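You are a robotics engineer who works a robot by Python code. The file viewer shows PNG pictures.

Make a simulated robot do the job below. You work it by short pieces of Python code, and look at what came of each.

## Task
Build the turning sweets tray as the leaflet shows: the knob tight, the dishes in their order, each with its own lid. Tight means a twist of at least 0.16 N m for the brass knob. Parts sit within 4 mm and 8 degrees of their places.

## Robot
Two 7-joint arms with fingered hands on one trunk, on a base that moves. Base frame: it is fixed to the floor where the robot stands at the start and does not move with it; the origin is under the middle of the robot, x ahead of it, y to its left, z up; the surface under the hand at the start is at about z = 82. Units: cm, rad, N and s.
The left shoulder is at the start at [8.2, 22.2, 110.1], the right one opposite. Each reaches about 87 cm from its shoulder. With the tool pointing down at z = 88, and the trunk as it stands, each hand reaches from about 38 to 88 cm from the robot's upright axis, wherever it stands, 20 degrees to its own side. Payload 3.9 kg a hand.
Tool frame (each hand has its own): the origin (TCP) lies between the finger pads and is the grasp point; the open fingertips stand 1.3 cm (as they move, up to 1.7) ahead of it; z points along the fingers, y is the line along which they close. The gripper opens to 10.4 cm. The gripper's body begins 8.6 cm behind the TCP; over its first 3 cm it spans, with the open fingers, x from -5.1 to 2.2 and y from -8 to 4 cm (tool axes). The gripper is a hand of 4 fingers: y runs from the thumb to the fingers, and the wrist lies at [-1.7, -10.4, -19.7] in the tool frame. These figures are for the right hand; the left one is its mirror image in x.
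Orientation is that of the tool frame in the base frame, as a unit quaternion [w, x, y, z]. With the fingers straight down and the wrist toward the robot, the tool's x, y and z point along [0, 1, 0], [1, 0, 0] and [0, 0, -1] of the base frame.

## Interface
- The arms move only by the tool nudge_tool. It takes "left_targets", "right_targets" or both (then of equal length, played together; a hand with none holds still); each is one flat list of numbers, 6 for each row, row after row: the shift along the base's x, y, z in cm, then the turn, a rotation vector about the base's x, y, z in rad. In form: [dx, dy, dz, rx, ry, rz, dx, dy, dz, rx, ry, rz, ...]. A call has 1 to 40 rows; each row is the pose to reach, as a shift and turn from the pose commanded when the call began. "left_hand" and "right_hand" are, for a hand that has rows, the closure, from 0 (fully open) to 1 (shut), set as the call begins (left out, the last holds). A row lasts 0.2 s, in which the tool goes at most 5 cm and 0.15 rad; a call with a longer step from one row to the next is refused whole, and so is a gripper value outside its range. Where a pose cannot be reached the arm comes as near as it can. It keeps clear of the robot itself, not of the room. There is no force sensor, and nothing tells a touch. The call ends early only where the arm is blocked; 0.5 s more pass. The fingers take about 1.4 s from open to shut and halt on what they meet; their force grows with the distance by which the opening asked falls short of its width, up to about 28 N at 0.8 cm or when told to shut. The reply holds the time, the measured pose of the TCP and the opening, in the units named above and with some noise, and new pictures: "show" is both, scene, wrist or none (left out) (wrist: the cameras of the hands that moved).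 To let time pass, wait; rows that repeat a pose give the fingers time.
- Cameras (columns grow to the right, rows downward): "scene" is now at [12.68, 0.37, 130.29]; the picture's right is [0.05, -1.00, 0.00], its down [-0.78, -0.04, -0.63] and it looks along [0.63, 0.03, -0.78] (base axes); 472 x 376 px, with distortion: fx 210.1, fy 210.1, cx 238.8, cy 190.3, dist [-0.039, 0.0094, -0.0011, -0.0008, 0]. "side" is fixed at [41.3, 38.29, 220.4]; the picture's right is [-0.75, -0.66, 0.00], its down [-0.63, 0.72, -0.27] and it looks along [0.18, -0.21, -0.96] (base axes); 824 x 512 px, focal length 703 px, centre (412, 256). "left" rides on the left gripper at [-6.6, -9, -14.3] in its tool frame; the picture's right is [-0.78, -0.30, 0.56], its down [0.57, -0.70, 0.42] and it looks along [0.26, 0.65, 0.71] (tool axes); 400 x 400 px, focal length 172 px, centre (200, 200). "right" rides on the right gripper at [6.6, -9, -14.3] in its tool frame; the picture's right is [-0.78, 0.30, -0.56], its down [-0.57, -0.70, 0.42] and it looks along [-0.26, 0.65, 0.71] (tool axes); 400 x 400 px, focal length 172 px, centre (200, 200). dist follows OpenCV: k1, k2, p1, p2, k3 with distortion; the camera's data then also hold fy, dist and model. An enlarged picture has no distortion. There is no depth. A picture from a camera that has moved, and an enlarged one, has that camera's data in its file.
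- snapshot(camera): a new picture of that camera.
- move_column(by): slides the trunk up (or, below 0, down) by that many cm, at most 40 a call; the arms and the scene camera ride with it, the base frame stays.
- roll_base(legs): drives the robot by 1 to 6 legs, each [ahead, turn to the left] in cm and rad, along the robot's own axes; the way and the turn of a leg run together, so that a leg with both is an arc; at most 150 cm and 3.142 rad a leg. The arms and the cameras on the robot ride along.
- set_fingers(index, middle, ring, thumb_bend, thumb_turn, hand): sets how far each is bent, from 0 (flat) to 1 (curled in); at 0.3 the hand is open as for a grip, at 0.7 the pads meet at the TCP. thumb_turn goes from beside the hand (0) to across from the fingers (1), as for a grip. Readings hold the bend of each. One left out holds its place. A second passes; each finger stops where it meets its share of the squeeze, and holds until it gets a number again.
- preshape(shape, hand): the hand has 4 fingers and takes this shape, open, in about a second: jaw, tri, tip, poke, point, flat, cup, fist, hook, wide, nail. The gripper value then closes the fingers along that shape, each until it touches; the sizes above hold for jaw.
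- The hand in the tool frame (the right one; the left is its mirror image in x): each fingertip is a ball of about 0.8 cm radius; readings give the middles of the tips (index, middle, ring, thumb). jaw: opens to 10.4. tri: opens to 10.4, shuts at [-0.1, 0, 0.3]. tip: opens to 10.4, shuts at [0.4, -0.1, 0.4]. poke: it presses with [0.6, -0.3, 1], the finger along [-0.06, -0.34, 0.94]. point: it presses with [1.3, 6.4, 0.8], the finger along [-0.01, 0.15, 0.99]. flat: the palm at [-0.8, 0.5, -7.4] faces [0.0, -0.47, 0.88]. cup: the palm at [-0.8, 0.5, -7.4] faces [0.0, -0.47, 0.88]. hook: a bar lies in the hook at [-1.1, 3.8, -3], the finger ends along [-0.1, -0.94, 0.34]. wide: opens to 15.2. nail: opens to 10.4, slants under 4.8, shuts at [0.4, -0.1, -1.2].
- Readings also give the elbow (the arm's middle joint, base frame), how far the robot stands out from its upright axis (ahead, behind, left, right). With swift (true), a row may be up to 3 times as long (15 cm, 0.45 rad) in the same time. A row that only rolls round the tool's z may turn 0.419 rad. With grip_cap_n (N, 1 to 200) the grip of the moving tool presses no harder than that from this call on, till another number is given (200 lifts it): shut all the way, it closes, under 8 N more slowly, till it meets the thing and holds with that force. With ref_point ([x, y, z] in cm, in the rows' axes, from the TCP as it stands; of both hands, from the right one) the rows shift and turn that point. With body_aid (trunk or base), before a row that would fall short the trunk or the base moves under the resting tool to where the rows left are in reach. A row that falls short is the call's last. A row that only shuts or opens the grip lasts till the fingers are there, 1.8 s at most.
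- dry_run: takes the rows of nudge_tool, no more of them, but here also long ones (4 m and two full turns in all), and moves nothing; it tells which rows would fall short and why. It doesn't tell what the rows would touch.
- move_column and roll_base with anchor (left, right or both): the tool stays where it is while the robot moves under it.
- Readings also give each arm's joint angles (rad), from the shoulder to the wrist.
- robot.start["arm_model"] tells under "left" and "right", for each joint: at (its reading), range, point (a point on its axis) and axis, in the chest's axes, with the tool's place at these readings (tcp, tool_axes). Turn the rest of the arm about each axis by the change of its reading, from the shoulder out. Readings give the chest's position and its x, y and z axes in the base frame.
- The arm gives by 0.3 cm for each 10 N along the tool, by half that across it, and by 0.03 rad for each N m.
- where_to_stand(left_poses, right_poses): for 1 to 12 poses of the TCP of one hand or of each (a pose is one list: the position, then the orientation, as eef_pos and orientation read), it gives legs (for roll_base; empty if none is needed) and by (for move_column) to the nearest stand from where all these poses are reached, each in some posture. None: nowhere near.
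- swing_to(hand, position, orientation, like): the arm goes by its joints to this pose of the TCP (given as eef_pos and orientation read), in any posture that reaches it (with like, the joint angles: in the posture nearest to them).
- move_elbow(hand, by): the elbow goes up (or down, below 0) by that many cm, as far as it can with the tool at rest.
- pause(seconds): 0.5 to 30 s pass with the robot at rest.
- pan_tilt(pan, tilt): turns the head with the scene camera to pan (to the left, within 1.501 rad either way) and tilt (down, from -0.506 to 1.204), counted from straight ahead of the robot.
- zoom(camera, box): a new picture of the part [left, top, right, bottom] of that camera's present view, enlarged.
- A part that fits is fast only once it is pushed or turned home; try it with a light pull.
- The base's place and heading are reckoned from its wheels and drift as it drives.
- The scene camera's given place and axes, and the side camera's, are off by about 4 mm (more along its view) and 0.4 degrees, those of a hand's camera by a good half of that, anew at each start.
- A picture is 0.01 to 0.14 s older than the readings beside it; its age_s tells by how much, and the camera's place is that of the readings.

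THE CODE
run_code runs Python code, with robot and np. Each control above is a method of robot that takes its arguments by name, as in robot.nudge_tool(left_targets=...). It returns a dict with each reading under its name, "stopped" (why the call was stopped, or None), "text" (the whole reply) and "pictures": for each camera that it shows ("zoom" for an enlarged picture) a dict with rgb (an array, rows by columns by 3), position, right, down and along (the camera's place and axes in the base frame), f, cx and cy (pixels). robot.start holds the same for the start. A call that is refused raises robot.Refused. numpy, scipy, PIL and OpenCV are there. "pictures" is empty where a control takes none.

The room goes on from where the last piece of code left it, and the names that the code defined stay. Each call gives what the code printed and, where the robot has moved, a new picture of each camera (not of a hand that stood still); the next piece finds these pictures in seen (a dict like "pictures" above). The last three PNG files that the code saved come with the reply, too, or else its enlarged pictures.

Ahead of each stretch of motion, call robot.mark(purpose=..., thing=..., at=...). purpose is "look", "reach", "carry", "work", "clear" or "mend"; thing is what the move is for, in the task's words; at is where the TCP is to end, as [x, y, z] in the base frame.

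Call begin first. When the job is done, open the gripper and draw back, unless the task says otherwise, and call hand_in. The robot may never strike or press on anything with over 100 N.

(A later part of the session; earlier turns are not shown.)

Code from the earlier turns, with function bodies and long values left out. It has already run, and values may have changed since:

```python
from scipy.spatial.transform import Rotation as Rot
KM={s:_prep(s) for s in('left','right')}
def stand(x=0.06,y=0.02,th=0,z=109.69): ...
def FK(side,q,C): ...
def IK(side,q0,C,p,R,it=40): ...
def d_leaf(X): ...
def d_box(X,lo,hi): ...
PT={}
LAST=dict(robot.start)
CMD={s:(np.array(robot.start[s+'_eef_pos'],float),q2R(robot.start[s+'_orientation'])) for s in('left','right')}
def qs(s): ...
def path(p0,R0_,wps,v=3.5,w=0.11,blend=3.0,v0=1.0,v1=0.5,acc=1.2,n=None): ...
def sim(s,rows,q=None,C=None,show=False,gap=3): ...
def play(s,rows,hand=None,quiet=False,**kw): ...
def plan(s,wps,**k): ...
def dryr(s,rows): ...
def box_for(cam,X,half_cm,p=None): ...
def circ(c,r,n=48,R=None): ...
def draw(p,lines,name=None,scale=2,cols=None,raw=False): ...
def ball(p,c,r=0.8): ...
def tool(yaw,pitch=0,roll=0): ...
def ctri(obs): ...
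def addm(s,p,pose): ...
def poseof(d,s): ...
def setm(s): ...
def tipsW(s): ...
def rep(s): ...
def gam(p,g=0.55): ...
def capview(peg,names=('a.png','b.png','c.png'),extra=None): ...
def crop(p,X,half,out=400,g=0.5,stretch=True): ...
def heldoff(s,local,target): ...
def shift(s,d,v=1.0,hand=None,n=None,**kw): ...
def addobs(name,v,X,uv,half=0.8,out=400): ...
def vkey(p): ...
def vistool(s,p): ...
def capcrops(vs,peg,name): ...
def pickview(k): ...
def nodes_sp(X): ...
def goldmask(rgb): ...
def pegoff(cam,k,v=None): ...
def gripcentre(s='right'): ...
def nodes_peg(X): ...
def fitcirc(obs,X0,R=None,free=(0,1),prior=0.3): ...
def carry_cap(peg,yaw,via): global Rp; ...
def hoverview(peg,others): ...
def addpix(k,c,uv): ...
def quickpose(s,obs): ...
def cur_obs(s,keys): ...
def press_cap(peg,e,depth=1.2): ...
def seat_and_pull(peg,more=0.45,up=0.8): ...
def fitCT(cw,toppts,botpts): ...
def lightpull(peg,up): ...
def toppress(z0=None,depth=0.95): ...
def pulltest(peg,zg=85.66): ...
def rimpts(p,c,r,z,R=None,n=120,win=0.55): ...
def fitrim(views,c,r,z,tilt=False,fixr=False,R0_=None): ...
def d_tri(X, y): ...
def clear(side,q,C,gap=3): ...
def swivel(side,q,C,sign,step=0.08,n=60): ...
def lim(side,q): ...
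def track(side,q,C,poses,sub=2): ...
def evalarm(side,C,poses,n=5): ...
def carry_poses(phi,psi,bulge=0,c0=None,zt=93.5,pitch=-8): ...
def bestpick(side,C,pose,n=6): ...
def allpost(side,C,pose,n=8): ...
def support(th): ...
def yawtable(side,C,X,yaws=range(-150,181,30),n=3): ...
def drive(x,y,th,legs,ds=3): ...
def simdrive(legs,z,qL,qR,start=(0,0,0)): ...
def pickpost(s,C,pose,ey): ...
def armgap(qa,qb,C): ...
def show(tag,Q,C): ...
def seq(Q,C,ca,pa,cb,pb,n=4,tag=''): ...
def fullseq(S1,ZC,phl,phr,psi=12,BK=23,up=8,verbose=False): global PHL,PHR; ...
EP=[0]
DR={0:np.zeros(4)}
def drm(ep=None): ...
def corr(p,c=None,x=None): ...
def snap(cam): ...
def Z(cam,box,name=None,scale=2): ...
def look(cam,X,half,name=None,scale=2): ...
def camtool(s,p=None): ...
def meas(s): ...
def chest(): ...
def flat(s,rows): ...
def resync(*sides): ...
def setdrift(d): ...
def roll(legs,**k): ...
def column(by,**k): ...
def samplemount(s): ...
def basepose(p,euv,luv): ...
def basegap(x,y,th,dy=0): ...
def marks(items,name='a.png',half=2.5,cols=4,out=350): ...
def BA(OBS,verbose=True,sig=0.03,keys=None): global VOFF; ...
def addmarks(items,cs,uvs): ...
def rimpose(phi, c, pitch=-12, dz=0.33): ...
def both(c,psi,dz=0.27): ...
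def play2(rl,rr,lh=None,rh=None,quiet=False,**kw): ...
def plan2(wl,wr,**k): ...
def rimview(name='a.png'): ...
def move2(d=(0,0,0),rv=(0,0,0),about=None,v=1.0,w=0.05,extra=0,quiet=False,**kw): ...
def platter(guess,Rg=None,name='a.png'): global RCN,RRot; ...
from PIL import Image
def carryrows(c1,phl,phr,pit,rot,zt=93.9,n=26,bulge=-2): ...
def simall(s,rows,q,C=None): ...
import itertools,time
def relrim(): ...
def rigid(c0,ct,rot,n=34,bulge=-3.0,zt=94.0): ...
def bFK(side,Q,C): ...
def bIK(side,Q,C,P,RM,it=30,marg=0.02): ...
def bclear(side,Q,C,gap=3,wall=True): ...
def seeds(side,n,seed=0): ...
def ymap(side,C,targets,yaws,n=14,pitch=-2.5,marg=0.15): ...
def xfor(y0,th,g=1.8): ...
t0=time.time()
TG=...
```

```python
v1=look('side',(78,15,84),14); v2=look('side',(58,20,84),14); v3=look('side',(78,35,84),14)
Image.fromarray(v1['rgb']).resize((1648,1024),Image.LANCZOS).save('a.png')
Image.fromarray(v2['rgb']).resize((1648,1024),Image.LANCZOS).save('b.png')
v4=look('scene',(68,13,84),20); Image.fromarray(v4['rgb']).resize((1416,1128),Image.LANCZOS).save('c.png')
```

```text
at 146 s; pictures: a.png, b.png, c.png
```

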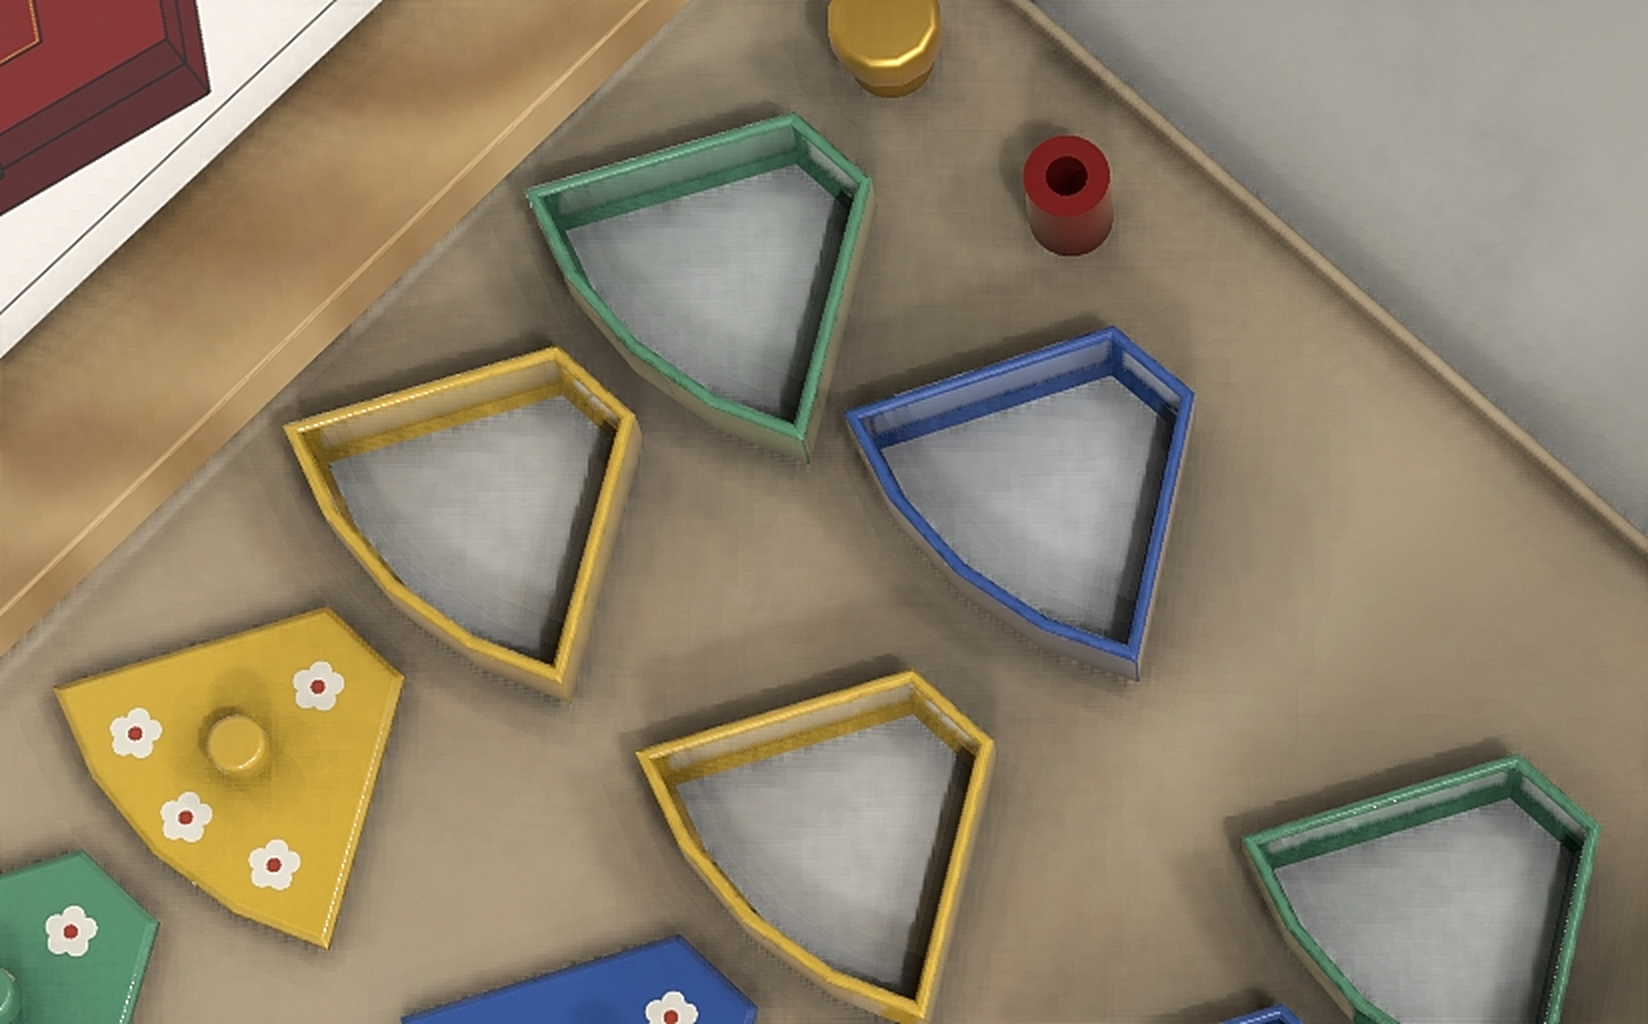

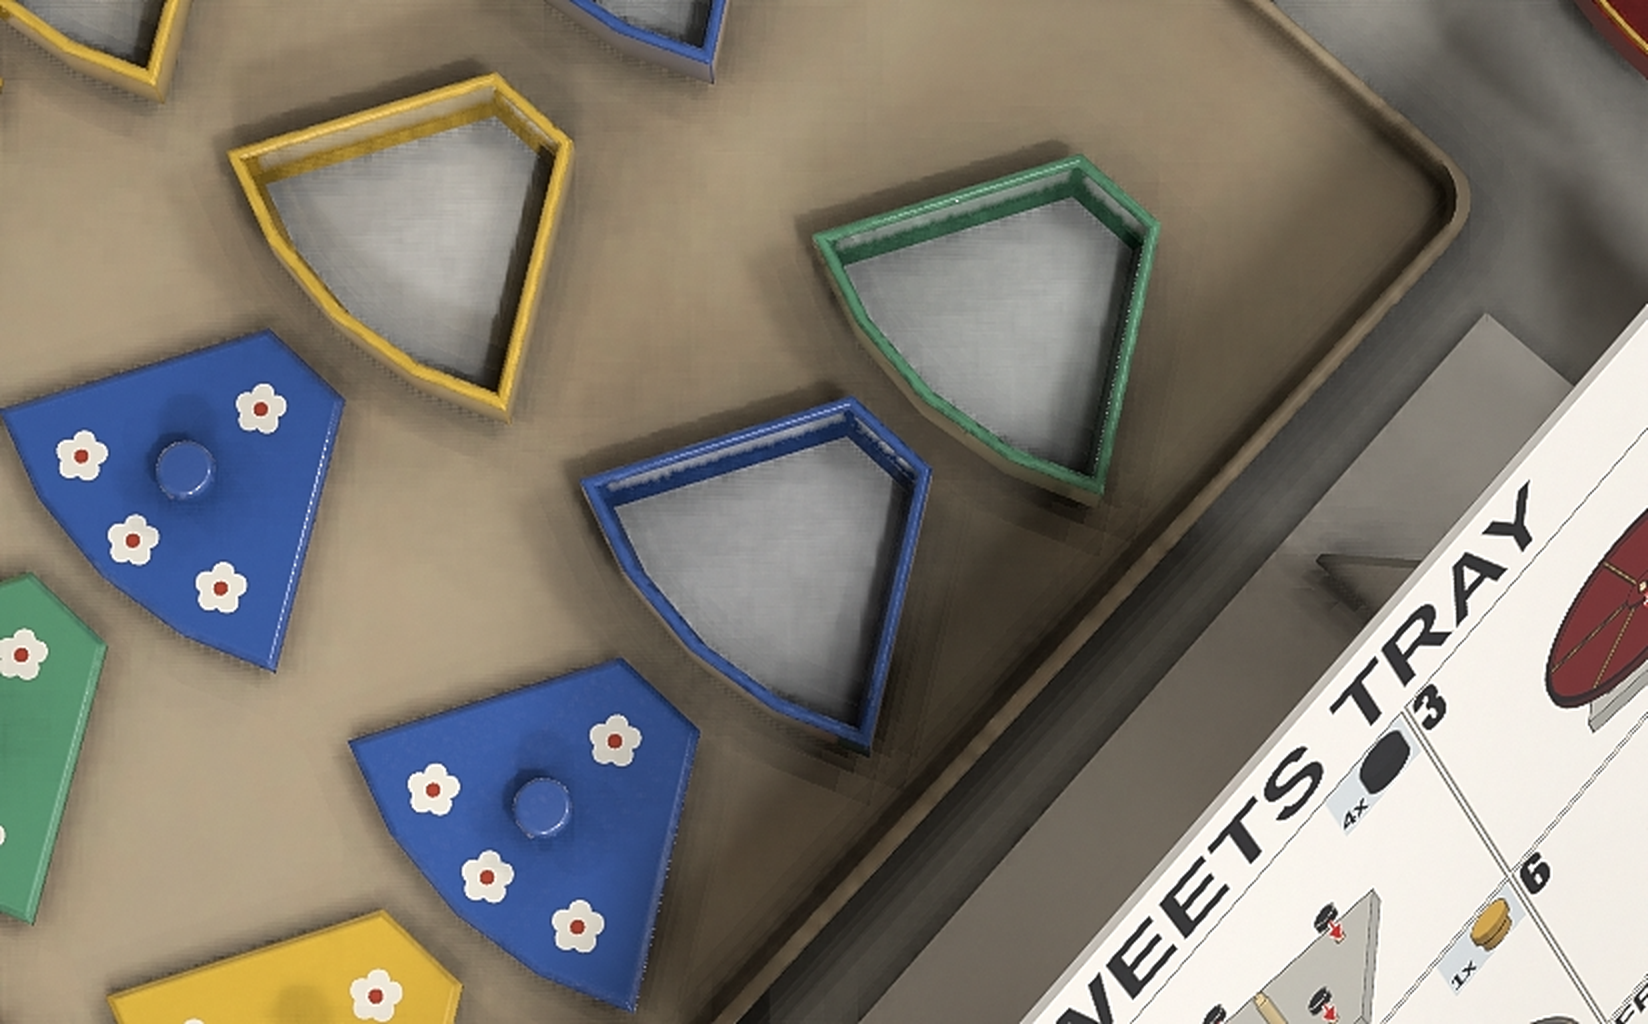

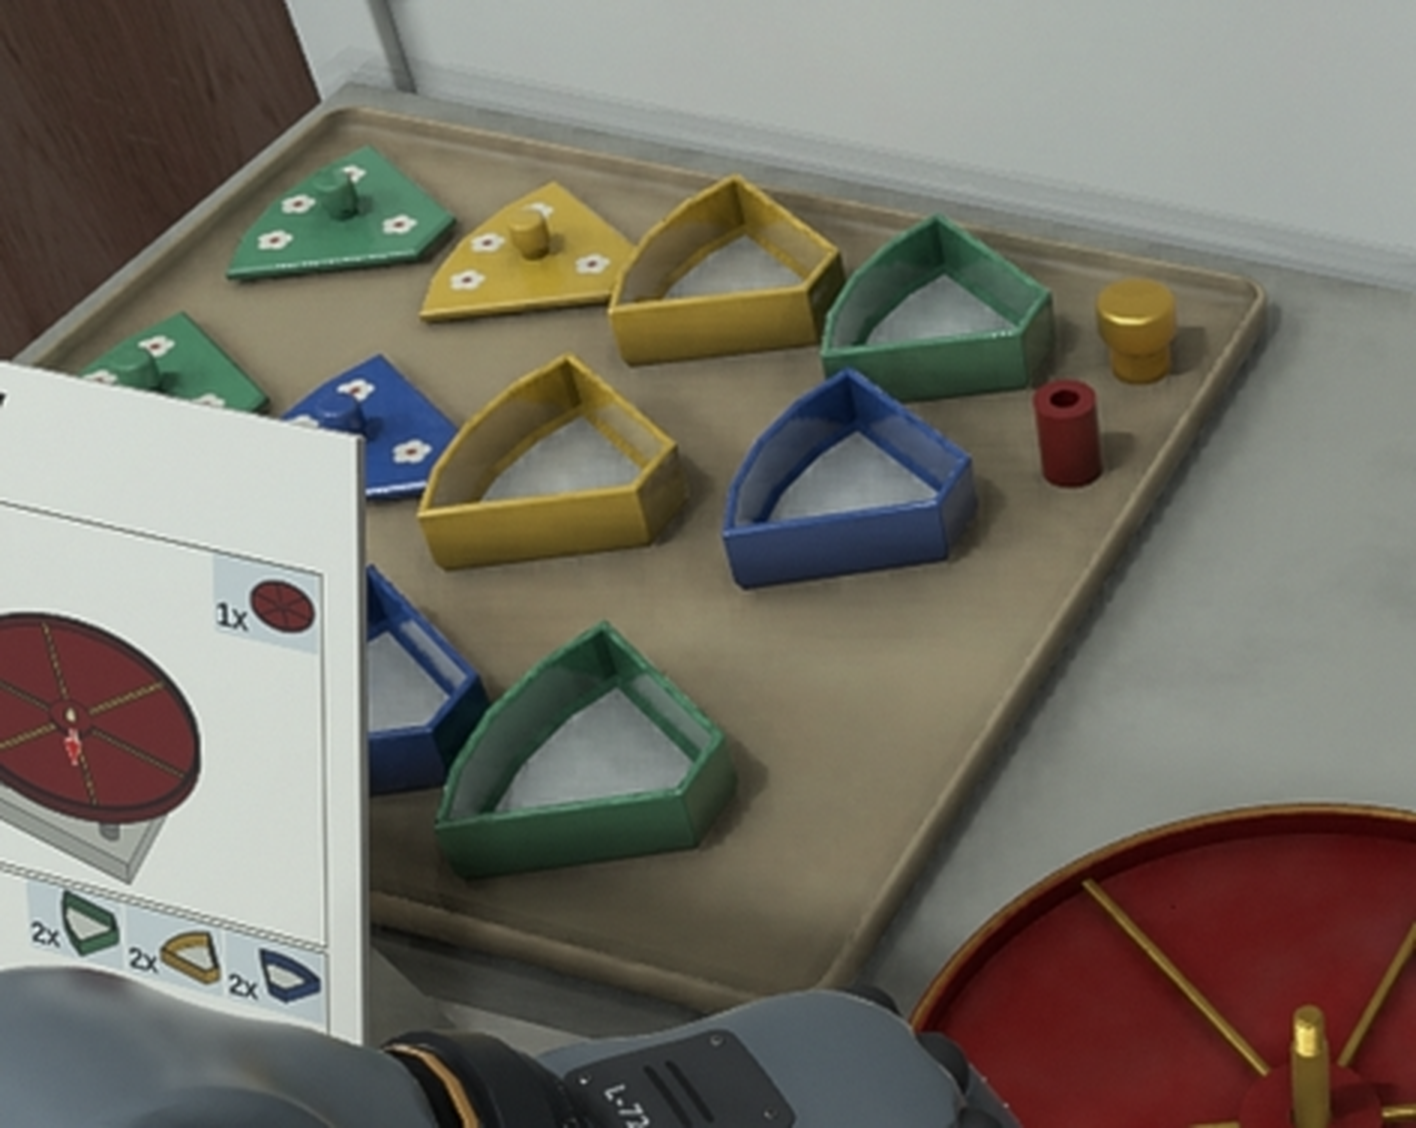

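```python
def unsc(uv,s): return [((u+0.5)/s-0.5,(v+0.5)/s-0.5) for u,v in uv]
SD={'G1':(v1,[(528,192),(795,114),(871,182),(806,435)],[(935,214),(1054,291),(1022,339),(821,352)]),
'Y1':(v1,[(285,427),(557,347),(636,415),(563,678)],[(735,175),(841,249),(808,294),(609,309)]),
'B1':(v1,[(846,413),(1115,326),(1194,394),(1138,659)],[(847,368),(972,457),(940,506),(723,534)]),
'Y2':(v1,[(636,754),(914,671),(994,743),(922,1013)],[(568,353),(679,442),(637,491),(418,515)]),
'G2':(v2,[(814,238),(1083,155),(1160,223),(1102,490)],[(603,621),(727,737),(683,791),(436,824)])}
for k,(v,a,b) in SD.items():
    X=np.array([ctri([(v,*p),(v4,*q)])[0] for p,q in zip(unsc(a,2),unsc(b,3))])
    print(k,X.round(2).tolist(),'chord',np.linalg.norm(X[0]-X[3]).round(2),'narrow',np.linalg.norm(X[1]-X[2]).round(2),'sides',np.linalg.norm(X[0]-X[1]).round(2),np.linalg.norm(X[2]-X[3]).round(2))
# bottoms
for p,q in [((1138,681),(742,588)),((806,463),None)]:
    if q: print('B1 bottom corner',ctri([(v1,*unsc([p],2)[0]),(v4,*unsc([q],3)[0])]))
# lid Yfar dots, corners, knob
for nm,p,q in [('dotN',(318,687),(592,264)),('dotM',(186,817),(487,242)),('dotL',(274,865),(468,280)),('knob',(237,742),(528,217)),('cornerL',(328,947),(420,314)),('cornerF',(55,690),(555,182))]:
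    print(nm,ctri([(v1,*unsc([p],2)[0]),(v4,*unsc([q],3)[0])]))
```

```text
G1 [[90.06, 13.81, 85.21], [86.19, 7.14, 85.17], [83.26, 7.25, 84.9], [79.47, 13.96, 85.44]] chord 10.59 narrow 2.94 sides 7.71 7.72
Y1 [[90.4, 23.1, 85.17], [86.45, 16.48, 85.2], [83.49, 16.51, 85.0], [79.79, 23.27, 85.34]] chord 10.61 narrow 2.97 sides 7.71 7.71
B1 [[79.14, 12.75, 85.2], [75.33, 6.0, 85.19], [72.42, 6.03, 85.11], [68.54, 12.7, 85.26]] chord 10.6 narrow 2.91 sides 7.75 7.72
Y2 [[76.91, 23.51, 85.17], [72.94, 16.83, 85.17], [69.95, 16.93, 85.14], [66.38, 23.71, 85.23]] chord 10.53 narrow 3.0 sides 7.77 7.66
G2 [[63.14, 14.59, 85.16], [59.12, 7.9, 85.12], [56.26, 8.0, 85.27], [52.6, 14.76, 85.34]] chord 10.54 narrow 2.87 sides 7.81 7.69
B1 bottom corner (array([68.68, 12.65, 82.69]), array([0.05, 0.05]))
dotN (array([85.26, 27.61, 83.22]), array([0.03, 0.03]))
dotM (array([85.39, 32.59, 83.27]), array([0.02, 0.02]))
dotL (array([82.71, 31.97, 83.21]), array([0.04, 0.04]))
knob (array([85.37, 30.23, 84.82]), array([0.09, 0.09]))
cornerL (array([80.05, 32.63, 83.15]), array([0.04, 0.04]))
cornerF (array([90.66, 32.38, 83.08]), array([0.04, 0.04]))
at 146 s; pictures: none, as the robot has not moved
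```

```python
SPXY=np.array([48.44,-15.87])
def Ryaw(y,pitch=-2.5):
    y=np.radians(np.asarray(y,float)); return (Rot.from_rotvec(np.c_[0*y,0*y,y])*tool(0,pitch)).as_matrix()
def trk(Q,C,PP,YY,side='right'):
    cm=np.full(len(Q),99.); em=np.zeros(len(Q)); lm=np.full(len(Q),9.); m=KM[side]; tv=np.zeros(len(Q))
    for t in range(PP.shape[1]):
        Q2,e=bIK(side,Q,C,PP[:,t],Ryaw(YY[:,t]),it=5); tv+=np.linalg.norm(Q2-Q,axis=1); Q=Q2; em=np.maximum(em,e)
        cm=np.minimum(cm,bclear(side,Q,C,wall=False)); d=np.minimum(Q-m['lo'],m['hi']-Q); d[:,1]+=0.1; d[:,3]=np.minimum(Q[:,3]-0.35,m['hi'][3]-Q[:,3]); lm=np.minimum(lm,d.min(1))
    return Q,cm,em,lm,tv
def transit(a,ya,b,yb,var,T=16):
    """a: tray side or platter side, b the other; var=(via x, via z, turn window)"""
    vx,vz,(t0,t1)=var; up=lambda p:np.r_[p[:2],97 if p[1]<-2 else 92]
    W=np.array([a,up(a),[max(vx,(a[0]+b[0])/2-4),-2,vz],up(b),b],float); s=np.r_[0,np.cumsum(np.linalg.norm(np.diff(W,axis=0),axis=1)+1e-3)]
    g=np.r_[s[1]*.5,np.linspace(s[1],s[3],T-3),(s[3]+s[4])/2,s[4]]; P=np.c_[[np.interp(g,s,W[:,k]) for k in range(3)]].T
    u=np.clip((g-s[1])/(s[3]-s[1]),0,1); u=u if a[1]>b[1] else 1-u; w=np.clip((u-t0)/(t1-t0),0,1); w=w if a[1]>b[1] else 1-w
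    return P,ya+(yb-ya)*w
VARS=[(60,97,(0,1)),(66,97,(0,1)),(64,97,(0.4,1)),(64,97,(0,0.6))]
X0=3.28
DPOS={'G1':(84.73,7.2-X0,88.3),'Y1':(84.97,16.5-X0,89),'B1':(73.88,6.0-X0,90),'Y2':(71.44,16.88-X0,88.6),'G2':(57.69,7.95-X0,88.7),'B2':(57.7,17.5-X0,89)}
LPOS={'Gf':(85.4,39.5),'Yf':(85.37,30.23),'Bm':(71.5,30.3),'Gm':(71.8,39.6),'Bn':(58,30.6),'Yn':(58.3,40)}
GR={'L':((7.0,3.44),-60),'L2':((7.0,3.44),120),'R':((7.0,-3.44),60),'R2':((7.0,-3.44),-120),'A':((11.12,0),0)}
def loc2(o,h,l): a=np.radians(h); return np.array([o[0]+l[0]*np.cos(a)-l[1]*np.sin(a),o[1]+l[0]*np.sin(a)+l[1]*np.cos(a)])
# single runs: which pick yaw -> place yaw pairs work, from any natural pick posture
def pairtable(C,X,picks,places,z=89.5):
    for ya in picks:
        Q,e=bIK('right',seeds('right',40),C,np.tile(X,(40,1)).astype(float),Ryaw([ya]*40),marg=0.15); ok=(e<0.1)&(bclear('right',Q,C,wall=False)>3)&(Q[:,2]<0.5)&(Q[:,5]<0); Q=Q[ok][:8]
        if not len(Q): print('%5d'%ya,'-'); continue
        PP=[];YY=[]
        for yb in places:
            for v in VARS:
                P,Y=transit(np.array(X,float),ya,np.r_[SPXY,z],yb,v); PP+=[P]*len(Q); YY+=[Y]*len(Q)
        Q2,cm,em,lm,tv=trk(np.tile(Q,(len(places)*len(VARS),1)),C,np.array(PP),np.array(YY))
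        sc=np.where((em<0.15)&(lm>0.03),cm,-99).reshape(len(places),-1).max(1)
        print('%5d'%ya,''.join('   . ' if v<-50 else '%4.0f '%v for v in sc),Q[0])
pls=list(range(-60,241,30)); t0=time.time()
for th,y0,z in[(70,18,128),(60,24,128)]:
    C=stand(xfor(y0,th),y0,th,z); print('stand',th,y0,z); print('     ',''.join('%4d '%y for y in pls))
    for X,pk in[((85.4,39.5,85),(0,30)),((82,11,85),(28,)),((71.8,39.6,85),(-30,30,90)),((58.3,40,85),(90,140,190)),((58,16,85),(88,148))]:
        print(X); pairtable(C,X,pk,pls)
print(time.time()-t0)
```

```text
stand 70 18 128
       -60  -30    0   30   60   90  120  150  180  210  240 
(85.4, 39.5, 85)
    0    .    .    .    .    .    .    .    7    6    4    6  [ 1.14  1.25 -2.41  0.99  1.22 -0.32  1.97]
   30    .    .    .    .    7   11    .    .    .    .    .  [ 0.27  1.21 -0.62  0.91  1.09 -0.47  0.59]
(82, 11, 85)
   28    .    .    .    .    .    .    .    .    .    .    .  [-0.73  1.21  0.21  1.22  1.5  -0.35  0.04]
(71.8, 39.6, 85)
  -30    .    .    .    .    .    .    .    .    .    .    .  [ 0.26  1.28 -0.78  1.48  0.66 -1.38  2.19]
   30    .    .    .    .    .    .    .    .    .    5    5  [-0.28  1.26 -0.27  1.59  0.45 -0.65  1.26]
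   90    .    .    .    .    .    .    .    .    .    .    .  [ 0.31  1.52 -0.9   1.14  2.62 -0.63 -1.31]
(58.3, 40, 85)
   90 -
  140    .    .    .    .    .    .    .    .    .    .    .  [-0.04  1.31 -0.25  1.42  2.07 -1.16 -1.59]
  190    .    .    .    .    .    .    .    .    .    .    .  [ 0.49  1.25 -0.79  1.16  2.01 -1.62 -2.25]
(58, 16, 85)
   88 -
  148    .    .    .    .    .    .    .    .    .    .    .  [-0.86  1.43  0.19  1.47  2.35 -1.25 -2.15]
stand 60 24 128
       -60  -30    0   30   60   90  120  150  180  210  240 
(85.4, 39.5, 85)
    0    .    .    .    .    .   11   11   11   11    9    8  [ 1.14  1.08 -2.35  0.82  1.43 -0.32  1.66]
   30    .    .    .    .    7    .    .    .    .    .    .  [ 0.66  1.12 -1.07  0.69  1.48 -0.4   0.29]
(82, 11, 85)
   28    .    .    .    .    .    .    .    .    .    .    .  [-0.3   1.33 -0.13  0.98  1.86 -0.43 -0.34]
(71.8, 39.6, 85)
  -30    .    .    .    .    .    .    .    .    .    .    .  [ 1.22  1.31 -2.1   1.48  1.02 -1.01  2.42]
   30    .    .    .    .    .    .    .    .    7    7    7  [ 0.02  1.33 -0.6   1.52  0.52 -0.55  1.23]
   90    .    .    .    .    .    .    .    .    .    .    .  [ 0.52  1.36 -0.96  1.    2.45 -0.76 -1.31]
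(58.3, 40, 85)
   90    .    .    .    .    .    .    .    .    .    .    .  [ 0.39  1.68 -1.08  1.75  2.37 -0.28 -1.02]
  140    .    .    .    .    .    .    .    .    .    .    .  [ 0.22  1.25 -0.46  1.33  2.05 -1.25 -1.66]
  190    .    .    .    .    .    .    .    .    .    .    .  [ 0.74  1.15 -1.06  1.05  2.03 -1.64 -2.35]
(58, 16, 85)
   88    .    .    .    .    .    .    .    .    .    .    .  [-0.97  1.11  0.45  1.7   2.08 -0.81 -1.32]
  148    .    .    .    .    .    .    .    .    .    .    .  [-0.49  1.31  0.1   1.35  2.08 -1.48 -2.11]
19.957977056503296
at 146 s; pictures: none, as the robot has not moved
```

```python
def pickposts(side,C,X,ya,n=60,k=8):
    Q,e=bIK(side,seeds(side,n),C,np.tile(X,(n,1)).astype(float),Ryaw([ya]*n),marg=0.1); ok=(e<0.1)&(bclear(side,Q,C,wall=False)>2.5)&(Q[:,2]<0.6)&(Q[:,2]>-1.9)&(Q[:,5]<0.0); Q=Q[ok]
    if len(Q)>k: Q=Q[np.argsort(Q[:,2])][np.linspace(0,len(Q)-1,k).astype(int)]
    return Q
def pairtable(side,C,X,picks,places,z=89.5):
    for ya in picks:
        Q=pickposts(side,C,X,ya,k=6)
        if not len(Q): print('%5d'%ya,'-'); continue
        PP=[];YY=[]
        for yb in places:
            for v in VARS[1:]:
                P,Y=transit(np.array(X,float),ya,np.r_[SPXY,z],yb,v); PP+=[P]*len(Q); YY+=[Y]*len(Q)
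        Q2,cm,em,lm,tv=trk(np.tile(Q,(len(places)*3,1)),C,np.array(PP),np.array(YY),side)
        sc=np.where(em<0.2,cm,-99).reshape(len(places),-1).max(1); s2=np.where((em<0.2)&(lm>0.03),cm,-99).reshape(len(places),-1).max(1)
        print('%5d'%ya,''.join('   . ' if v<-50 else ('%4.0f '%u if u>2.5 else '%4.0f*'%v) for v,u in zip(sc,s2)),Q[len(Q)//2])
t0=time.time()
for th,y0,z in[(35,0,126),(45,15,128)]:
    C=stand(xfor(y0,th),y0,th,z); print('right stand',xfor(y0,th),th,y0,z); print('     ',''.join('%4d '%y for y in pls))
    for X,pk in[((86,3.5,85),(-30,0)),((85.4,30.2,85),(0,30)),((82,11,85),(28,)),((82,20,85),(28,)),((71.8,39.6,85),(0,30,60)),((58.3,40,85),(90,140)),((58,16,85),(88,148))]:
        print(X); pairtable('right',C,X,pk,pls)
pll=list(range(-240,61,30))
for th,y0,z in[(-80,28,130)]:
    C=stand(xfor(y0,th),y0,th,z); print('left stand',th,y0,z); print('     ',''.join('%4d '%y for y in pll))
    for X,pk in[((86,3.5,85),(-30,0)),((85.4,39.5,85),(-30,0,30)),((82,11,85),(28,)),((71.8,39.6,85),(-90,-30,30)),((58.3,40,85),(-90,-150)),((58,16,85),(-92,-152))]:
        print(X); pairtable('left',C,X,pk,pll)
print(time.time()-t0)
```

```text
right stand -6.75 35 0 126
       -60  -30    0   30   60   90  120  150  180  210  240 
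(86, 3.5, 85)
  -30 -
    0 -
(85.4, 30.2, 85)
    0 -
   30 -
(82, 11, 85)
   28 -
(82, 20, 85)
   28 -
(71.8, 39.6, 85)
    0 -
   30 -
   60 -
(58.3, 40, 85)
   90 -
  140 -
(58, 16, 85)
   88    4    3    5    5    5    5    5    5    5    5    2* [ 0.66  0.99 -0.88  1.48  1.54 -0.75 -0.59]
  148 -
right stand -6.25 45 15 128
       -60  -30    0   30   60   90  120  150  180  210  240 
(86, 3.5, 85)
  -30 -
    0    5    4    .    7   10*  10*   8*   8    8    9    7  [ 0.75  1.03 -1.23  0.46  1.45 -0.42  0.57]
(85.4, 30.2, 85)
    0 -
   30 -
(82, 11, 85)
   28    4    4    5*   8    8*   9    9   10   10   10    7  [ 0.52  1.11 -0.73  0.84  1.39 -0.5   0.03]
(82, 20, 85)
   28    5    4    .    8    7    9    9    9    9    9    7  [ 0.84  1.06 -1.32  0.79  1.49 -0.36  0.33]
(71.8, 39.6, 85)
    0    1*   2*   .    4    4*   3*   3    4    4    3    3  [ 1.07  0.79 -1.62  0.97  0.78 -0.87  1.73]
   30    3    4    .    6    5*   5    5    6    6    6    6  [ 1.15  0.92 -1.86  1.06  0.83 -0.4   1.44]
   60    3    4    6    6    .    8*   7*   7    9    .    .  [ 0.96  0.87 -1.27  0.88  1.64 -0.46 -0.18]
(58.3, 40, 85)
   90    2*   3    5*   2*   .    5*   4*   5    5    .    .  [ 1.    1.1  -1.44  1.39  1.94 -0.43 -0.62]
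  140 -
(58, 16, 85)
   88    3    5*   5*   5*   5*   5*   4    5    5    5*   .  [-0.1   1.36 -0.32  1.68  1.9  -0.68 -0.97]
  148    3*   6*   8*   7*   8*   7*   5*   7    8    7*   .  [ 0.47  1.17 -0.66  1.18  2.   -1.49 -1.94]
left stand -80 28 130
      -240 -210 -180 -150 -120  -90  -60  -30    0   30   60 
(86, 3.5, 85)
  -30    7    8    9    9    6   -0*  -3*  -1*   1*   3    .  [ 0.03  1.31 -0.62  0.94  1.11 -0.33  0.81]
    0    7    7    8    9    6    4*  -2*  -0*   1*   4    .  [ 0.13  1.28 -0.71  0.95  0.75 -0.69  1.56]
(85.4, 39.5, 85)
  -30    6*   3    3    5    5   -1*   4   -4*  -4*  -1*   5* [-0.7   1.07  0.45  0.73  2.03 -0.58 -0.77]
    0    6*   4    4*   4    4   -1*   4    5    5    5    5* [-0.91  1.18  0.01  1.07  0.82 -0.19  1.31]
   30    6*   4*   5    6*   5*  -0*  -3*  -1*   1*   3    5  [-0.62  1.6  -0.84  1.15  0.89 -0.31  2.34]
(82, 11, 85)
   28    7    6*   3    5    5    0*  -2*  -1*   2*   5    .  [-0.09  1.39 -0.61  1.24  0.79 -1.03  2.07]
(71.8, 39.6, 85)
  -90    6*   4*   4*   6*   5*   .   -4*  -3*  -4*  -2*   .  [-0.86  1.03  0.52  0.8   2.34 -1.23 -1.83]
  -30    .    .    .    .    .    .    4    .    .    .    .  [-0.89  1.73 -0.94  1.22 -1.57 -0.69 -2.17]
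   30    .    .    .    .    .    .    .    .    .    .    .  [-0.99  1.9  -0.81  1.65  0.02 -0.41 -2.79]
(58.3, 40, 85)
  -90    .    .    .    .    .    .    .    .    .    .    .  [-0.92  1.69 -0.92  1.26 -2.15 -1.13 -2.7 ]
 -150    6*   4*   1*   1*   3*  -2*  -4*  -4*  -4*   .    .  [-1.04  0.86  0.6   1.37  1.94 -1.56 -2.32]
(58, 16, 85)
  -92    5*   4*   3*   3*   4*  -2*  -4*  -4*  -4*  -2*   .  [-1.05  0.88  0.45  1.92  1.72 -0.61 -0.94]
 -152    6*   4    4    6    6   -1*  -4*  -3*  -3*  -1*   .  [-0.75  1.27  0.21  1.52  2.16 -1.22 -1.95]
19.637027978897095
at 146 s; pictures: none, as the robot has not moved
```

```python
t0=time.time()
for th,y0,z in[(50,10,124),(55,6,124)]:
    C=stand(xfor(y0,th),y0,th,z); print('right stand',xfor(y0,th),th,y0,z); print('     ',''.join('%4d '%y for y in pls))
    for X,pk in[((86,3.5,85),(-30,0)),((82,11,85),(28,)),((82,20,85),(28,)),((73.9,14,85),(88,)),((71.5,25,85),(88,)),((58,25,85),(88,)),((61,21,85),(148,)),((58,16,85),(88,))]:
        print(X); pairtable('right',C,X,pk,pls)
for th,y0,z in[(45,33,128),(52,29,128)]:
    C=stand(xfor(y0,th),y0,th,z); print('right stand',xfor(y0,th),th,y0,z); print('     ',''.join('%4d '%y for y in pls))
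    for X,pk in[((85.4,39.5,85),(0,30)),((85.4,30.2,85),(0,30)),((71.8,39.6,85),(-30,30,75)),((58.3,40,85),(90,140)),((58,30.6,85),(90,150))]:
        print(X); pairtable('right',C,X,pk,pls)
print(time.time()-t0)
```

```text
right stand -6.0 50 10 124
       -60  -30    0   30   60   90  120  150  180  210  240 
(86, 3.5, 85)
  -30    .    .    .    .    9    9    9    9    8    7    5  [ 0.7   1.17 -1.14  0.76  0.92 -0.87  1.52]
    0    0*   .    4*   7*   9    9   11    8    8    9    7  [ 0.48  1.24 -0.84  0.88  1.   -0.58  0.92]
(82, 11, 85)
   28    3*   .    5*   4    8    9    9   10   10   10    7  [ 0.3   1.13 -0.37  1.05  1.08 -0.65  0.22]
(82, 20, 85)
   28    .    .    .    .    8    8    8    8    8    8    7  [ 0.72  1.2  -1.12  1.    1.21 -0.47  0.58]
(73.9, 14, 85)
   88    3    .    7*   7*   8*   5    6    7    8    7*   .  [ 0.45  1.13 -0.34  0.85  1.88 -1.13 -1.26]
(71.5, 25, 85)
   88    .    .    .    .    .    .    7*   7    8    7*   .  [ 0.9   1.22 -1.24  0.93  2.4  -0.81 -1.21]
(58, 25, 85)
   88    .    .    .    .    .    .    5    5    5    5*   .  [ 0.46  1.53 -0.93  1.77  1.87 -0.45 -0.6 ]
(61, 21, 85)
  148    .    .    .    .    .    5*   7    7    8    7    .  [ 0.96  1.22 -1.33  0.99  2.41 -1.39 -1.99]
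(58, 16, 85)
   88    3    .    5*   5*   3    4    5    5    5    5    .  [-0.25  1.45 -0.17  1.8   1.87 -0.64 -0.8 ]
right stand -5.75 55 6 124
       -60  -30    0   30   60   90  120  150  180  210  240 
(86, 3.5, 85)
  -30    .    .    .    .   10   10   10   10   10    7    7  [ 0.74  1.28 -1.38  0.86  1.06 -0.84  1.66]
    0   -0*   .    .    4   11   11   11    9    8    9    7  [ 0.27  1.15 -0.38  0.91  0.77 -0.72  0.87]
(82, 11, 85)
   28    2*   .    .    6    8    9    9   10   10   10    7  [ 0.19  1.05 -0.13  1.09  0.93 -0.73  0.25]
(82, 20, 85)
   28    .    .    .    .    8    9    9    9    9    9    7  [ 0.67  1.25 -1.11  1.03  1.16 -0.46  0.69]
(73.9, 14, 85)
   88    3*   .    .    4    6    6    6    7    7    7*   .  [ 0.31  1.14 -0.18  0.93  1.8  -1.11 -1.18]
(71.5, 25, 85)
   88    3*   .    .    5*   5*   5*   7*   7    8    7    .  [ 0.53  1.15 -0.58  1.02  1.89 -0.91 -0.99]
(58, 25, 85)
   88    3*   .    .    4*   4*   4*   5*   5    5    5    .  [ 0.34  1.54 -0.83  1.78  1.79 -0.43 -0.49]
(61, 21, 85)
  148    3*   .    .    5*   5*   5*   7    7    8    7    .  [ 0.6   1.17 -0.69  1.06  2.05 -1.49 -1.82]
(58, 16, 85)
   88    3*   .    .    5*   3    3    5    5    5    5    .  [-0.37  1.27  0.04  1.83  1.64 -0.74 -0.67]
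right stand -5.5 45 33 128
       -60  -30    0   30   60   90  120  150  180  210  240 
(85.4, 39.5, 85)
    0 -
   30 -
(85.4, 30.2, 85)
    0    5*   .    .    6    7*   7*   .    8*   8*   .    .  [ 0.78  1.06 -1.33  0.71  1.06 -0.48  1.08]
   30 -
(71.8, 39.6, 85)
  -30    2*   .    .    2*   4*   4*   .    .    2*   .    .  [ 0.75  1.13 -1.28  1.37  0.66 -1.23  2.06]
   30    4*   .    .    .    8    8    .    .    .    .    .  [ 0.63  1.37 -1.33  1.45  0.55 -0.37  1.33]
   75    2*   4    8*  10*   9*   8*   .    .    .    .    .  [ 0.65  1.23 -0.99  1.08  2.16 -0.65 -0.99]
(58.3, 40, 85)
   90    1*   4    5*   5*   5*   5*   .    .    .    .    .  [ 0.55  1.51 -1.1   1.67  2.2  -0.46 -1.03]
  140    0*   5*   8*   7*   7*   7*   .    .    .    .    .  [ 0.79  1.23 -1.17  1.18  2.31 -1.23 -1.86]
(58, 30.6, 85)
   90    1*   5*   5*   5*   5*   5    .    .    .    .    .  [ 0.66  1.67 -1.36  1.61  2.75 -0.53 -1.57]
  150    1*   5*   9*   6*  10*   7*   .    .    .    .    .  [ 0.45  1.27 -0.76  1.22  2.1  -1.46 -2.02]
right stand -5.0 52 29 128
       -60  -30    0   30   60   90  120  150  180  210  240 
(85.4, 39.5, 85)
    0    .    .    .    7*   8    8   10*  10*   8*   9*   8* [ 0.84  0.97 -1.37  0.64  1.02 -0.57  1.24]
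   30 -
(85.4, 30.2, 85)
    0    .    .    .    6*  10   11   10*   8*   9*   9*   8* [ 0.63  1.2  -1.22  0.87  0.94 -0.51  1.26]
   30    .    4*   .    .    9*   8*   .    .    .    .    .  [ 0.69  1.15 -1.1   0.63  1.9  -0.43 -0.21]
(71.8, 39.6, 85)
  -30    .    .    .    4*   5*   5*   5*   3*   6*   6*   6* [ 0.7   1.22 -1.28  1.42  0.71 -1.24  2.14]
   30    .    .    .    .    5*   9    8    .    8*   7*   7* [ 0.41  1.42 -1.11  1.49  0.51 -0.42  1.39]
   75    1*   4    3   10*   9*   8*   7*   5*   .    .    .  [ 0.4   1.29 -0.72  1.19  2.   -0.63 -0.85]
(58.3, 40, 85)
   90    0*   5*   5*   5*   5*   5*   5    5*   .    .    .  [ 0.09  1.49 -0.62  1.73  1.95 -0.48 -0.82]
  140    0*   5*   8*   5*   7*   7*   .    .    .    .    .  [ 0.77  1.34 -1.25  1.24  2.43 -1.14 -1.87]
(58, 30.6, 85)
   90    0*   5*   5*   5*   5*   5*   5    5    .    .    .  [ 0.23  1.74 -0.96  1.67  2.76 -0.46 -1.54]
  150    1*   5*   8*   6*   8*   7*   5*   .    .    .    .  [ 0.25  1.33 -0.58  1.31  2.11 -1.41 -1.97]
31.321543216705322
at 146 s; pictures: none, as the robot has not moved
```

```python
t0=time.time()
for th,y0,z in[(60,0,123),(68,-5,122),(60,0,128)]:
    C=stand(xfor(y0,th),y0,th,z); print('right stand',xfor(y0,th),th,y0,z); print('     ',''.join('%4d '%y for y in pls))
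    for X,pk in[((86,3.5,85),(-30,0)),((82,11,85),(28,)),((82,20,85),(28,)),((73.9,14,85),(88,)),((71.5,25,85),(88,)),((58,25,85),(88,)),((61,21,85),(148,)),((58,16,85),(88,)),((61,11,85),(148,))]:
        print(X,end=' \n'); pairtable('right',C,X,pk,pls)
print(time.time()-t0)
```

```text
right stand -5.25 60 0 123
       -60  -30    0   30   60   90  120  150  180  210  240 
(86, 3.5, 85) 
  -30    .    .    .    .    8*  10   10   10   10   10    7  [ 0.44  1.16 -0.64  0.84  0.67 -1.06  1.54]
    0    .    .    .    .    7   11   11   11    8    9    7  [ 0.18  1.08 -0.14  0.97  0.61 -0.83  0.89]
(82, 11, 85) 
   28    .    .    .    .    9    9    9   10   10   10    7  [ 0.16  0.92  0.11  1.12  0.72 -0.85  0.25]
(82, 20, 85) 
   28    .    .    .    .    6*   9    9   10   10   10    7  [ 0.55  1.22 -0.86  1.02  1.03 -0.57  0.72]
(73.9, 14, 85) 
   88    .    .    .    .    7    7    8   10    7    7    .  [ 0.22  1.11 -0.03  1.03  1.69 -1.1  -1.06]
(71.5, 25, 85) 
   88    .    .    .    .    7*   4    4    7    8    7    .  [ 0.47  1.13 -0.43  1.04  1.74 -0.92 -0.88]
(58, 25, 85) 
   88    .    .    .    .    4*   4*   3    5    5    5    .  [ 0.06  1.35 -0.4   1.76  1.48 -0.61 -0.31]
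(61, 21, 85) 
  148    .    .    .    .    5*   6*   7*   7    8    7    .  [ 0.53  1.13 -0.5   1.06  1.94 -1.52 -1.73]
(58, 16, 85) 
   88    .    .    .    .    3    3    5    5    5    5    .  [-0.38  1.19  0.09  1.86  1.49 -0.78 -0.52]
(61, 11, 85) 
  148    .    .    .    .    8    8    7    7    7    7    .  [ 0.13  1.1  -0.    1.25  1.76 -1.68 -1.75]
right stand -3.5 68 -5 122
       -60  -30    0   30   60   90  120  150  180  210  240 
(86, 3.5, 85) 
  -30    .    .    .    .    .    3   10   10   10   10    7  [ 0.16  1.12 -0.18  0.98  0.49 -1.2   1.52]
    0    .    .    .    .    .    9   11   11   11   10    7  [-0.07  1.14  0.01  1.13  0.61 -0.89  1.03]
(82, 11, 85) 
   28    .    .    .    .    .   10   12   10   10   10    7  [ 0.01  0.87  0.32  1.24  0.62 -0.93  0.31]
(82, 20, 85) 
   28    .    .    .    .    .    3    9   10   11   11    7  [ 0.26  1.22 -0.44  1.12  0.86 -0.7   0.76]
(73.9, 14, 85) 
   88    .    .    .    .    .   11   11   10*   6    7    .  [-0.05  1.21  0.08  1.18  1.77 -1.   -0.94]
(71.5, 25, 85) 
   88    .    .    .    .    .    3   10*   9*   7    7    .  [ 0.25  1.17 -0.21  1.17  1.66 -0.91 -0.75]
(58, 25, 85) 
   88    .    .    .    .    .    4*   4*   3    4    4    .  [-0.16  1.36 -0.2   1.82  1.38 -0.61 -0.17]
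(61, 21, 85) 
  148    .    .    .    .    .    5    5    7*   7    7    .  [ 0.29  1.12 -0.17  1.18  1.82 -1.55 -1.61]
(58, 16, 85) 
   88    .    .    .    .    .    3    3    5    5    5    .  [-0.55  1.14  0.25  1.94  1.4  -0.77 -0.4 ]
(61, 11, 85) 
  148    .    .    .    .    .    9    7    6*   7    7    .  [-0.08  1.11  0.19  1.37  1.78 -1.64 -1.66]
right stand -5.25 60 0 128
       -60  -30    0   30   60   90  120  150  180  210  240 
(86, 3.5, 85) 
  -30    .    .    .    .   10   10*  10*  10   10    7    7  [ 0.64  1.14 -1.21  0.67  0.98 -0.85  1.66]
    0    1*   .    .    .    4   11    8   11   11   10    7  [ 0.27  1.02 -0.28  0.79  0.62 -0.7   0.9 ]
(82, 11, 85) 
   28    2*   .    .    .    5   12    7    7    7    7    7* [ 0.22  0.87  0.05  0.96  0.72 -0.73  0.2 ]
(82, 20, 85) 
   28    3*   .    .    .   11    9*   9*  10*   7    7    7* [ 0.64  1.13 -1.09  0.85  1.12 -0.43  0.72]
(73.9, 14, 85) 
   88    5*   .    .    .    7    7    7    9    8    7    .  [ 0.31  1.02 -0.06  0.84  1.65 -1.09 -1.19]
(71.5, 25, 85) 
   88    4*   .    .    .    8*   8*   8*   5    7    7    .  [ 0.55  1.04 -0.54  0.85  1.83 -0.87 -1.03]
(58, 25, 85) 
   88    4*   .    .    .    4*   4*   5*   5*   5    5    .  [ 0.14  1.29 -0.56  1.66  1.49 -0.53 -0.37]
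(61, 21, 85) 
  148    4*   .    .    .    7*   7*   7*   6    8    7    .  [ 0.61  1.05 -0.67  0.87  1.98 -1.46 -1.86]
(58, 16, 85) 
   88    4    .    .    .    3    3    3    5    5    5    .  [-0.3   1.21 -0.09  1.76  1.53 -0.65 -0.59]
(61, 11, 85) 
  148    3    .    .    .    7    7    7    6    7    7    .  [ 0.18  1.02 -0.07  1.12  1.7  -1.64 -1.85]
23.718708038330078
at 146 s; pictures: none, as the robot has not moved
```

```python
from scipy.optimize import minimize
C0=chest(); 
Rd,t=drm(); b=LAST['robot x, y, heading']; B0=np.r_[(Rd.apply([b[0],b[1],0])+t)[:2],b[2]+DR[EP[0]][3]]; print(B0)
S1=np.array([xfor(6,54,2.0),6,np.radians(54)]); print(S1)
def mklegs(x): return [(x[0],x[1]),(x[2],x[3]),(x[4],x[5])]
def cost(x,B0,S1):
    tr=np.array(drive(*B0,mklegs(x),ds=2)); g=np.array([basegap(*t) for t in tr]); e=tr[-1]-S1
    return np.abs(x[::2]).sum()+25*np.abs(x[1::2]).sum()+3*(e[0]**2+e[1]**2+(40*e[2])**2)+60*np.maximum(0,min(1.95,basegap(*B0))-g.min())
best=[]
for x0 in([-17,.3,10,.8,35,-.4],[-25,.5,25,.4,25,-.2],[-8,0,3,1.2,38,-.5]):
    s=minimize(cost,np.array(x0,float),args=(B0,S1),method='Nelder-Mead',options=dict(maxiter=1500,xatol=1e-2,fatol=1e-2)); tr=np.array(drive(*B0,mklegs(s.x),ds=2)); print(s.x,round(s.fun,1),tr[-1],min(basegap(*t) for t in tr),tr[:,0].min(),np.degrees(tr[:,2].max())); best.append((s.fun,s.x))
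```

```text
[ -2.52 -33.05   0.25]
[-6.    6.    0.94]
[-25.55   0.    -0.     1.05  50.22  -0.35] 111.6 [-5.81  5.73  0.95] 1.9517506613359927 -27.27160121017849 74.67246664979949
[-28.16   0.34  44.92   1.05  12.34  -0.68] 138.1 [-5.79  5.66  0.95] 1.949999624050644 -28.121917868934815 93.65274944225722
[-15.9    0.     0.     1.39  45.26  -0.69] 113.8 [-5.85  5.72  0.95] 1.9682421170367899 -18.087678165345732 94.00822241211077
at 146 s; pictures: none, as the robot has not moved
```

```python
legs=[(-17.0,0),(0,1.345),(45.9,-0.648)]
tr=np.array(drive(*B0,legs,ds=2)); print(tr[-1],np.degrees(tr[-1,2]),min(basegap(*t) for t in tr),basegap(*tr[-1]))
pl_,Rl_=CMD['left']; pr_,Rr_=CMD['right']
AN=(np.array([49.,-22,95.5]),tool(88,-2.5))
rr=[(pr_+[0,0,z],Rr_) for z in(0.1,0.2,0.9)]; rr+=path(*rr[-1],[(pr_+[0,0,6.5],Rr_),AN],v=2.8)
rl=[(pl_+[0,0,z],Rl_) for z in(0.1,0.2,0.9)]; rl+=path(*rl[-1],[(pl_+[0,0,3.5],Rl_),(pl_+[0,-0.5,5.5],Rl_)],n=len(rr)-3)
qR,w,e,el=sim('right',rr); qL,w2,e2,_=sim('left',rl); print(len(rr),qR,w,e,qL,w2,e2)
ZC=125; A2=(AN[0]+[0,0,ZC-118.2],AN[1]); q=qR; wl=(99,); 
for k,(x,y,th) in enumerate(tr):
    C=stand(x+0.2,y,np.degrees(th),ZC); q,e=IK('right',q,C,*A2); cl=clear('left',qL,C); wl=min(wl,cl)
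    if k%5==0 or k==len(tr)-1: print(np.round([x,y,np.degrees(th)],0),q,round(e,2),clear('right',q,C),FK('right',q,C)['P'][3])
print('left',wl,FK('left',qL,C)['p'])
for yw in(20,45,70):
    rows=path(*A2,[(np.array([66,-6,97.]),tool((88+yw)/2,-2.5)),(PT['slv']+[0,0,5],tool(yw,-2.5)),(PT['slv']+[0,0,-0.5],tool(yw,-2.5))])
    q2,w,e,el=sim('right',rows,q,C); print(yw,q2,w,e,el)
    for yb in(100,130):
        rows2=path(*rows[-1],[(PT['slv']+[0,0,8],tool(yw,-2.5)),(np.array([64,-6,98.]),tool((yb+yw)/2,-2.5)),(np.r_[SPXY,97],tool(yb,-2.5)),(np.r_[SPXY,89.4],tool(yb,-2.5))])
        print('    ',yb,sim('right',rows2,q2,C))
```

```text
[-5.64  5.84  0.95] 54.21778408602126 1.7603193490174753 1.7603193490174753
14 [ 0.64  0.6  -0.54  2.    1.17 -1.4  -0.25] (12.8, 'table', 'cam', 0) 0.01 [-0.04  0.53 -0.23  2.45  0.76 -1.3  -0.2 ] (4.4, 'leaf', 'hand', 0) 0.01
[ -3. -33.  14.] [ 0.64  0.6  -0.54  2.    1.16 -1.4  -0.24] 0.0 (17.7, 'shelf', 'wrist') [ 32.62 -60.49 107.56]
[-13. -36.  14.] [ 0.89  0.49 -0.55  1.52  1.24 -1.36 -0.47] 0.0 (17.8, 'shelf', 'wrist') [ 26.39 -57.3  111.54]
[-19. -37.  24.] [ 0.89  0.62 -0.45  1.37  1.3  -1.35 -0.56] 0.01 (17.8, 'shelf', 'wrist') [ 24.15 -55.54 113.16]
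[-19. -37.  48.] [ 0.23  1.07  0.06  1.76  1.43 -1.32 -0.47] 0.01 (17.8, 'shelf', 'wrist') [ 26.44 -57.72 112.39]
[-19. -37.  72.] [-0.54  0.93  0.86  1.9   1.51 -1.37 -0.56] 0.01 (17.8, 'shelf', 'wrist') [ 24.04 -54.92 111.92]
[-19. -35.  90.] [-0.83  0.63  1.28  1.87  1.58 -1.49 -0.73] 0.01 (17.9, 'shelf', 'wrist') [ 20.18 -48.85 111.54]
[-18. -25.  81.] [-0.84  0.62  1.3   1.88  1.66 -1.56 -0.85] 0.01 (18.0, 'shelf', 'wrist') [ 18.22 -44.33 111.66]
[-16. -15.  73.] [-0.86  0.61  1.31  1.89  1.73 -1.64 -0.97] 0.01 (18.0, 'shelf', 'wrist') [ 16.91 -39.55 111.83]
[-12.  -5.  64.] [-0.87  0.6   1.32  1.89  1.79 -1.72 -1.08] 0.01 (18.1, 'shelf', 'wrist') [ 16.3  -34.58 112.07]
[-7.  4. 56.] [-0.89  0.6   1.33  1.89  1.85 -1.8  -1.19] 0.01 (18.1, 'shelf', 'wrist') [ 16.42 -29.54 112.38]
[-6.  6. 54.] [-0.89  0.6   1.33  1.89  1.86 -1.82 -1.22] 0.01 (18.1, 'shelf', 'wrist') [ 16.53 -28.54 112.45]
left (7.9, 'leaf', 'hand') [11.24 50.3  99.23]
20 [-0.02  0.82  0.28  1.29  0.63 -0.89  0.26] (6.4, 'wall', 'fing', 14) 0.02 [ 35.69 -12.41 105.85]
     100 (array([-0.84,  0.56,  0.95,  1.88,  1.7 , -1.64, -1.46]), (6.4, 'wall', 'fing', 0), np.float64(0.01), array([ 16.79, -27.03, 109.87]))
     130 (array([-0.77,  0.73,  0.85,  1.77,  1.72, -1.88, -1.82]), (6.4, 'wall', 'fing', 0), np.float64(0.01), array([ 21.96, -26.97, 110.99]))
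45 [ 0.03  0.92  0.3   1.14  1.13 -0.92 -0.45] (6.0, 'wall', 'fing', 13) 0.02 [ 37.96 -12.35 108.35]
     100 (array([-0.83,  0.55,  0.95,  1.88,  1.69, -1.65, -1.46]), (6.0, 'wall', 'fing', 0), np.float64(0.01), array([ 16.78, -26.84, 109.57]))
     130 (array([-0.76,  0.73,  0.86,  1.77,  1.71, -1.89, -1.82]), (6.0, 'wall', 'fing', 0), np.float64(0.01), array([ 21.93, -26.86, 110.8 ]))
70 [ 0.33  1.01  0.25  0.68  1.42 -1.17 -1.17] (5.4, 'leaf', 'elb', 16) 0.01 [ 42.44  -7.32 112.38]
     100 (array([-0.83,  0.56,  0.95,  1.88,  1.7 , -1.64, -1.46]), (6.2, 'leaf', 'elb', 0), np.float64(0.01), array([ 16.79, -26.98, 109.78]))
     130 (array([-0.77,  0.73,  0.85,  1.77,  1.72, -1.88, -1.82]), (6.2, 'leaf', 'elb', 0), np.float64(0.01), array([ 21.96, -26.99, 111.02]))
at 146 s; pictures: none, as the robot has not moved
```

```python
p=Z('right',[0,0,400,400]); p2=snap('side')
L=[np.array([[x,y,0] for x,y in [(-6+23.5*np.cos(.94)*a-22*np.sin(.94)*b,6+23.5*np.sin(.94)*a+22*np.cos(.94)*b) for a,b in[(1,1),(1,-1),(-1,-1),(-1,1),(1,1)]]],float),np.array([[10,50,0],[10,50,100.]]),np.array([[-30,80,0],[25,80,0.]]),np.array([[-30,120,0],[25,120,0.]])]
draw(p,L,'a.png',3)
```

```text
at 146 s; pictures: a.png
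```

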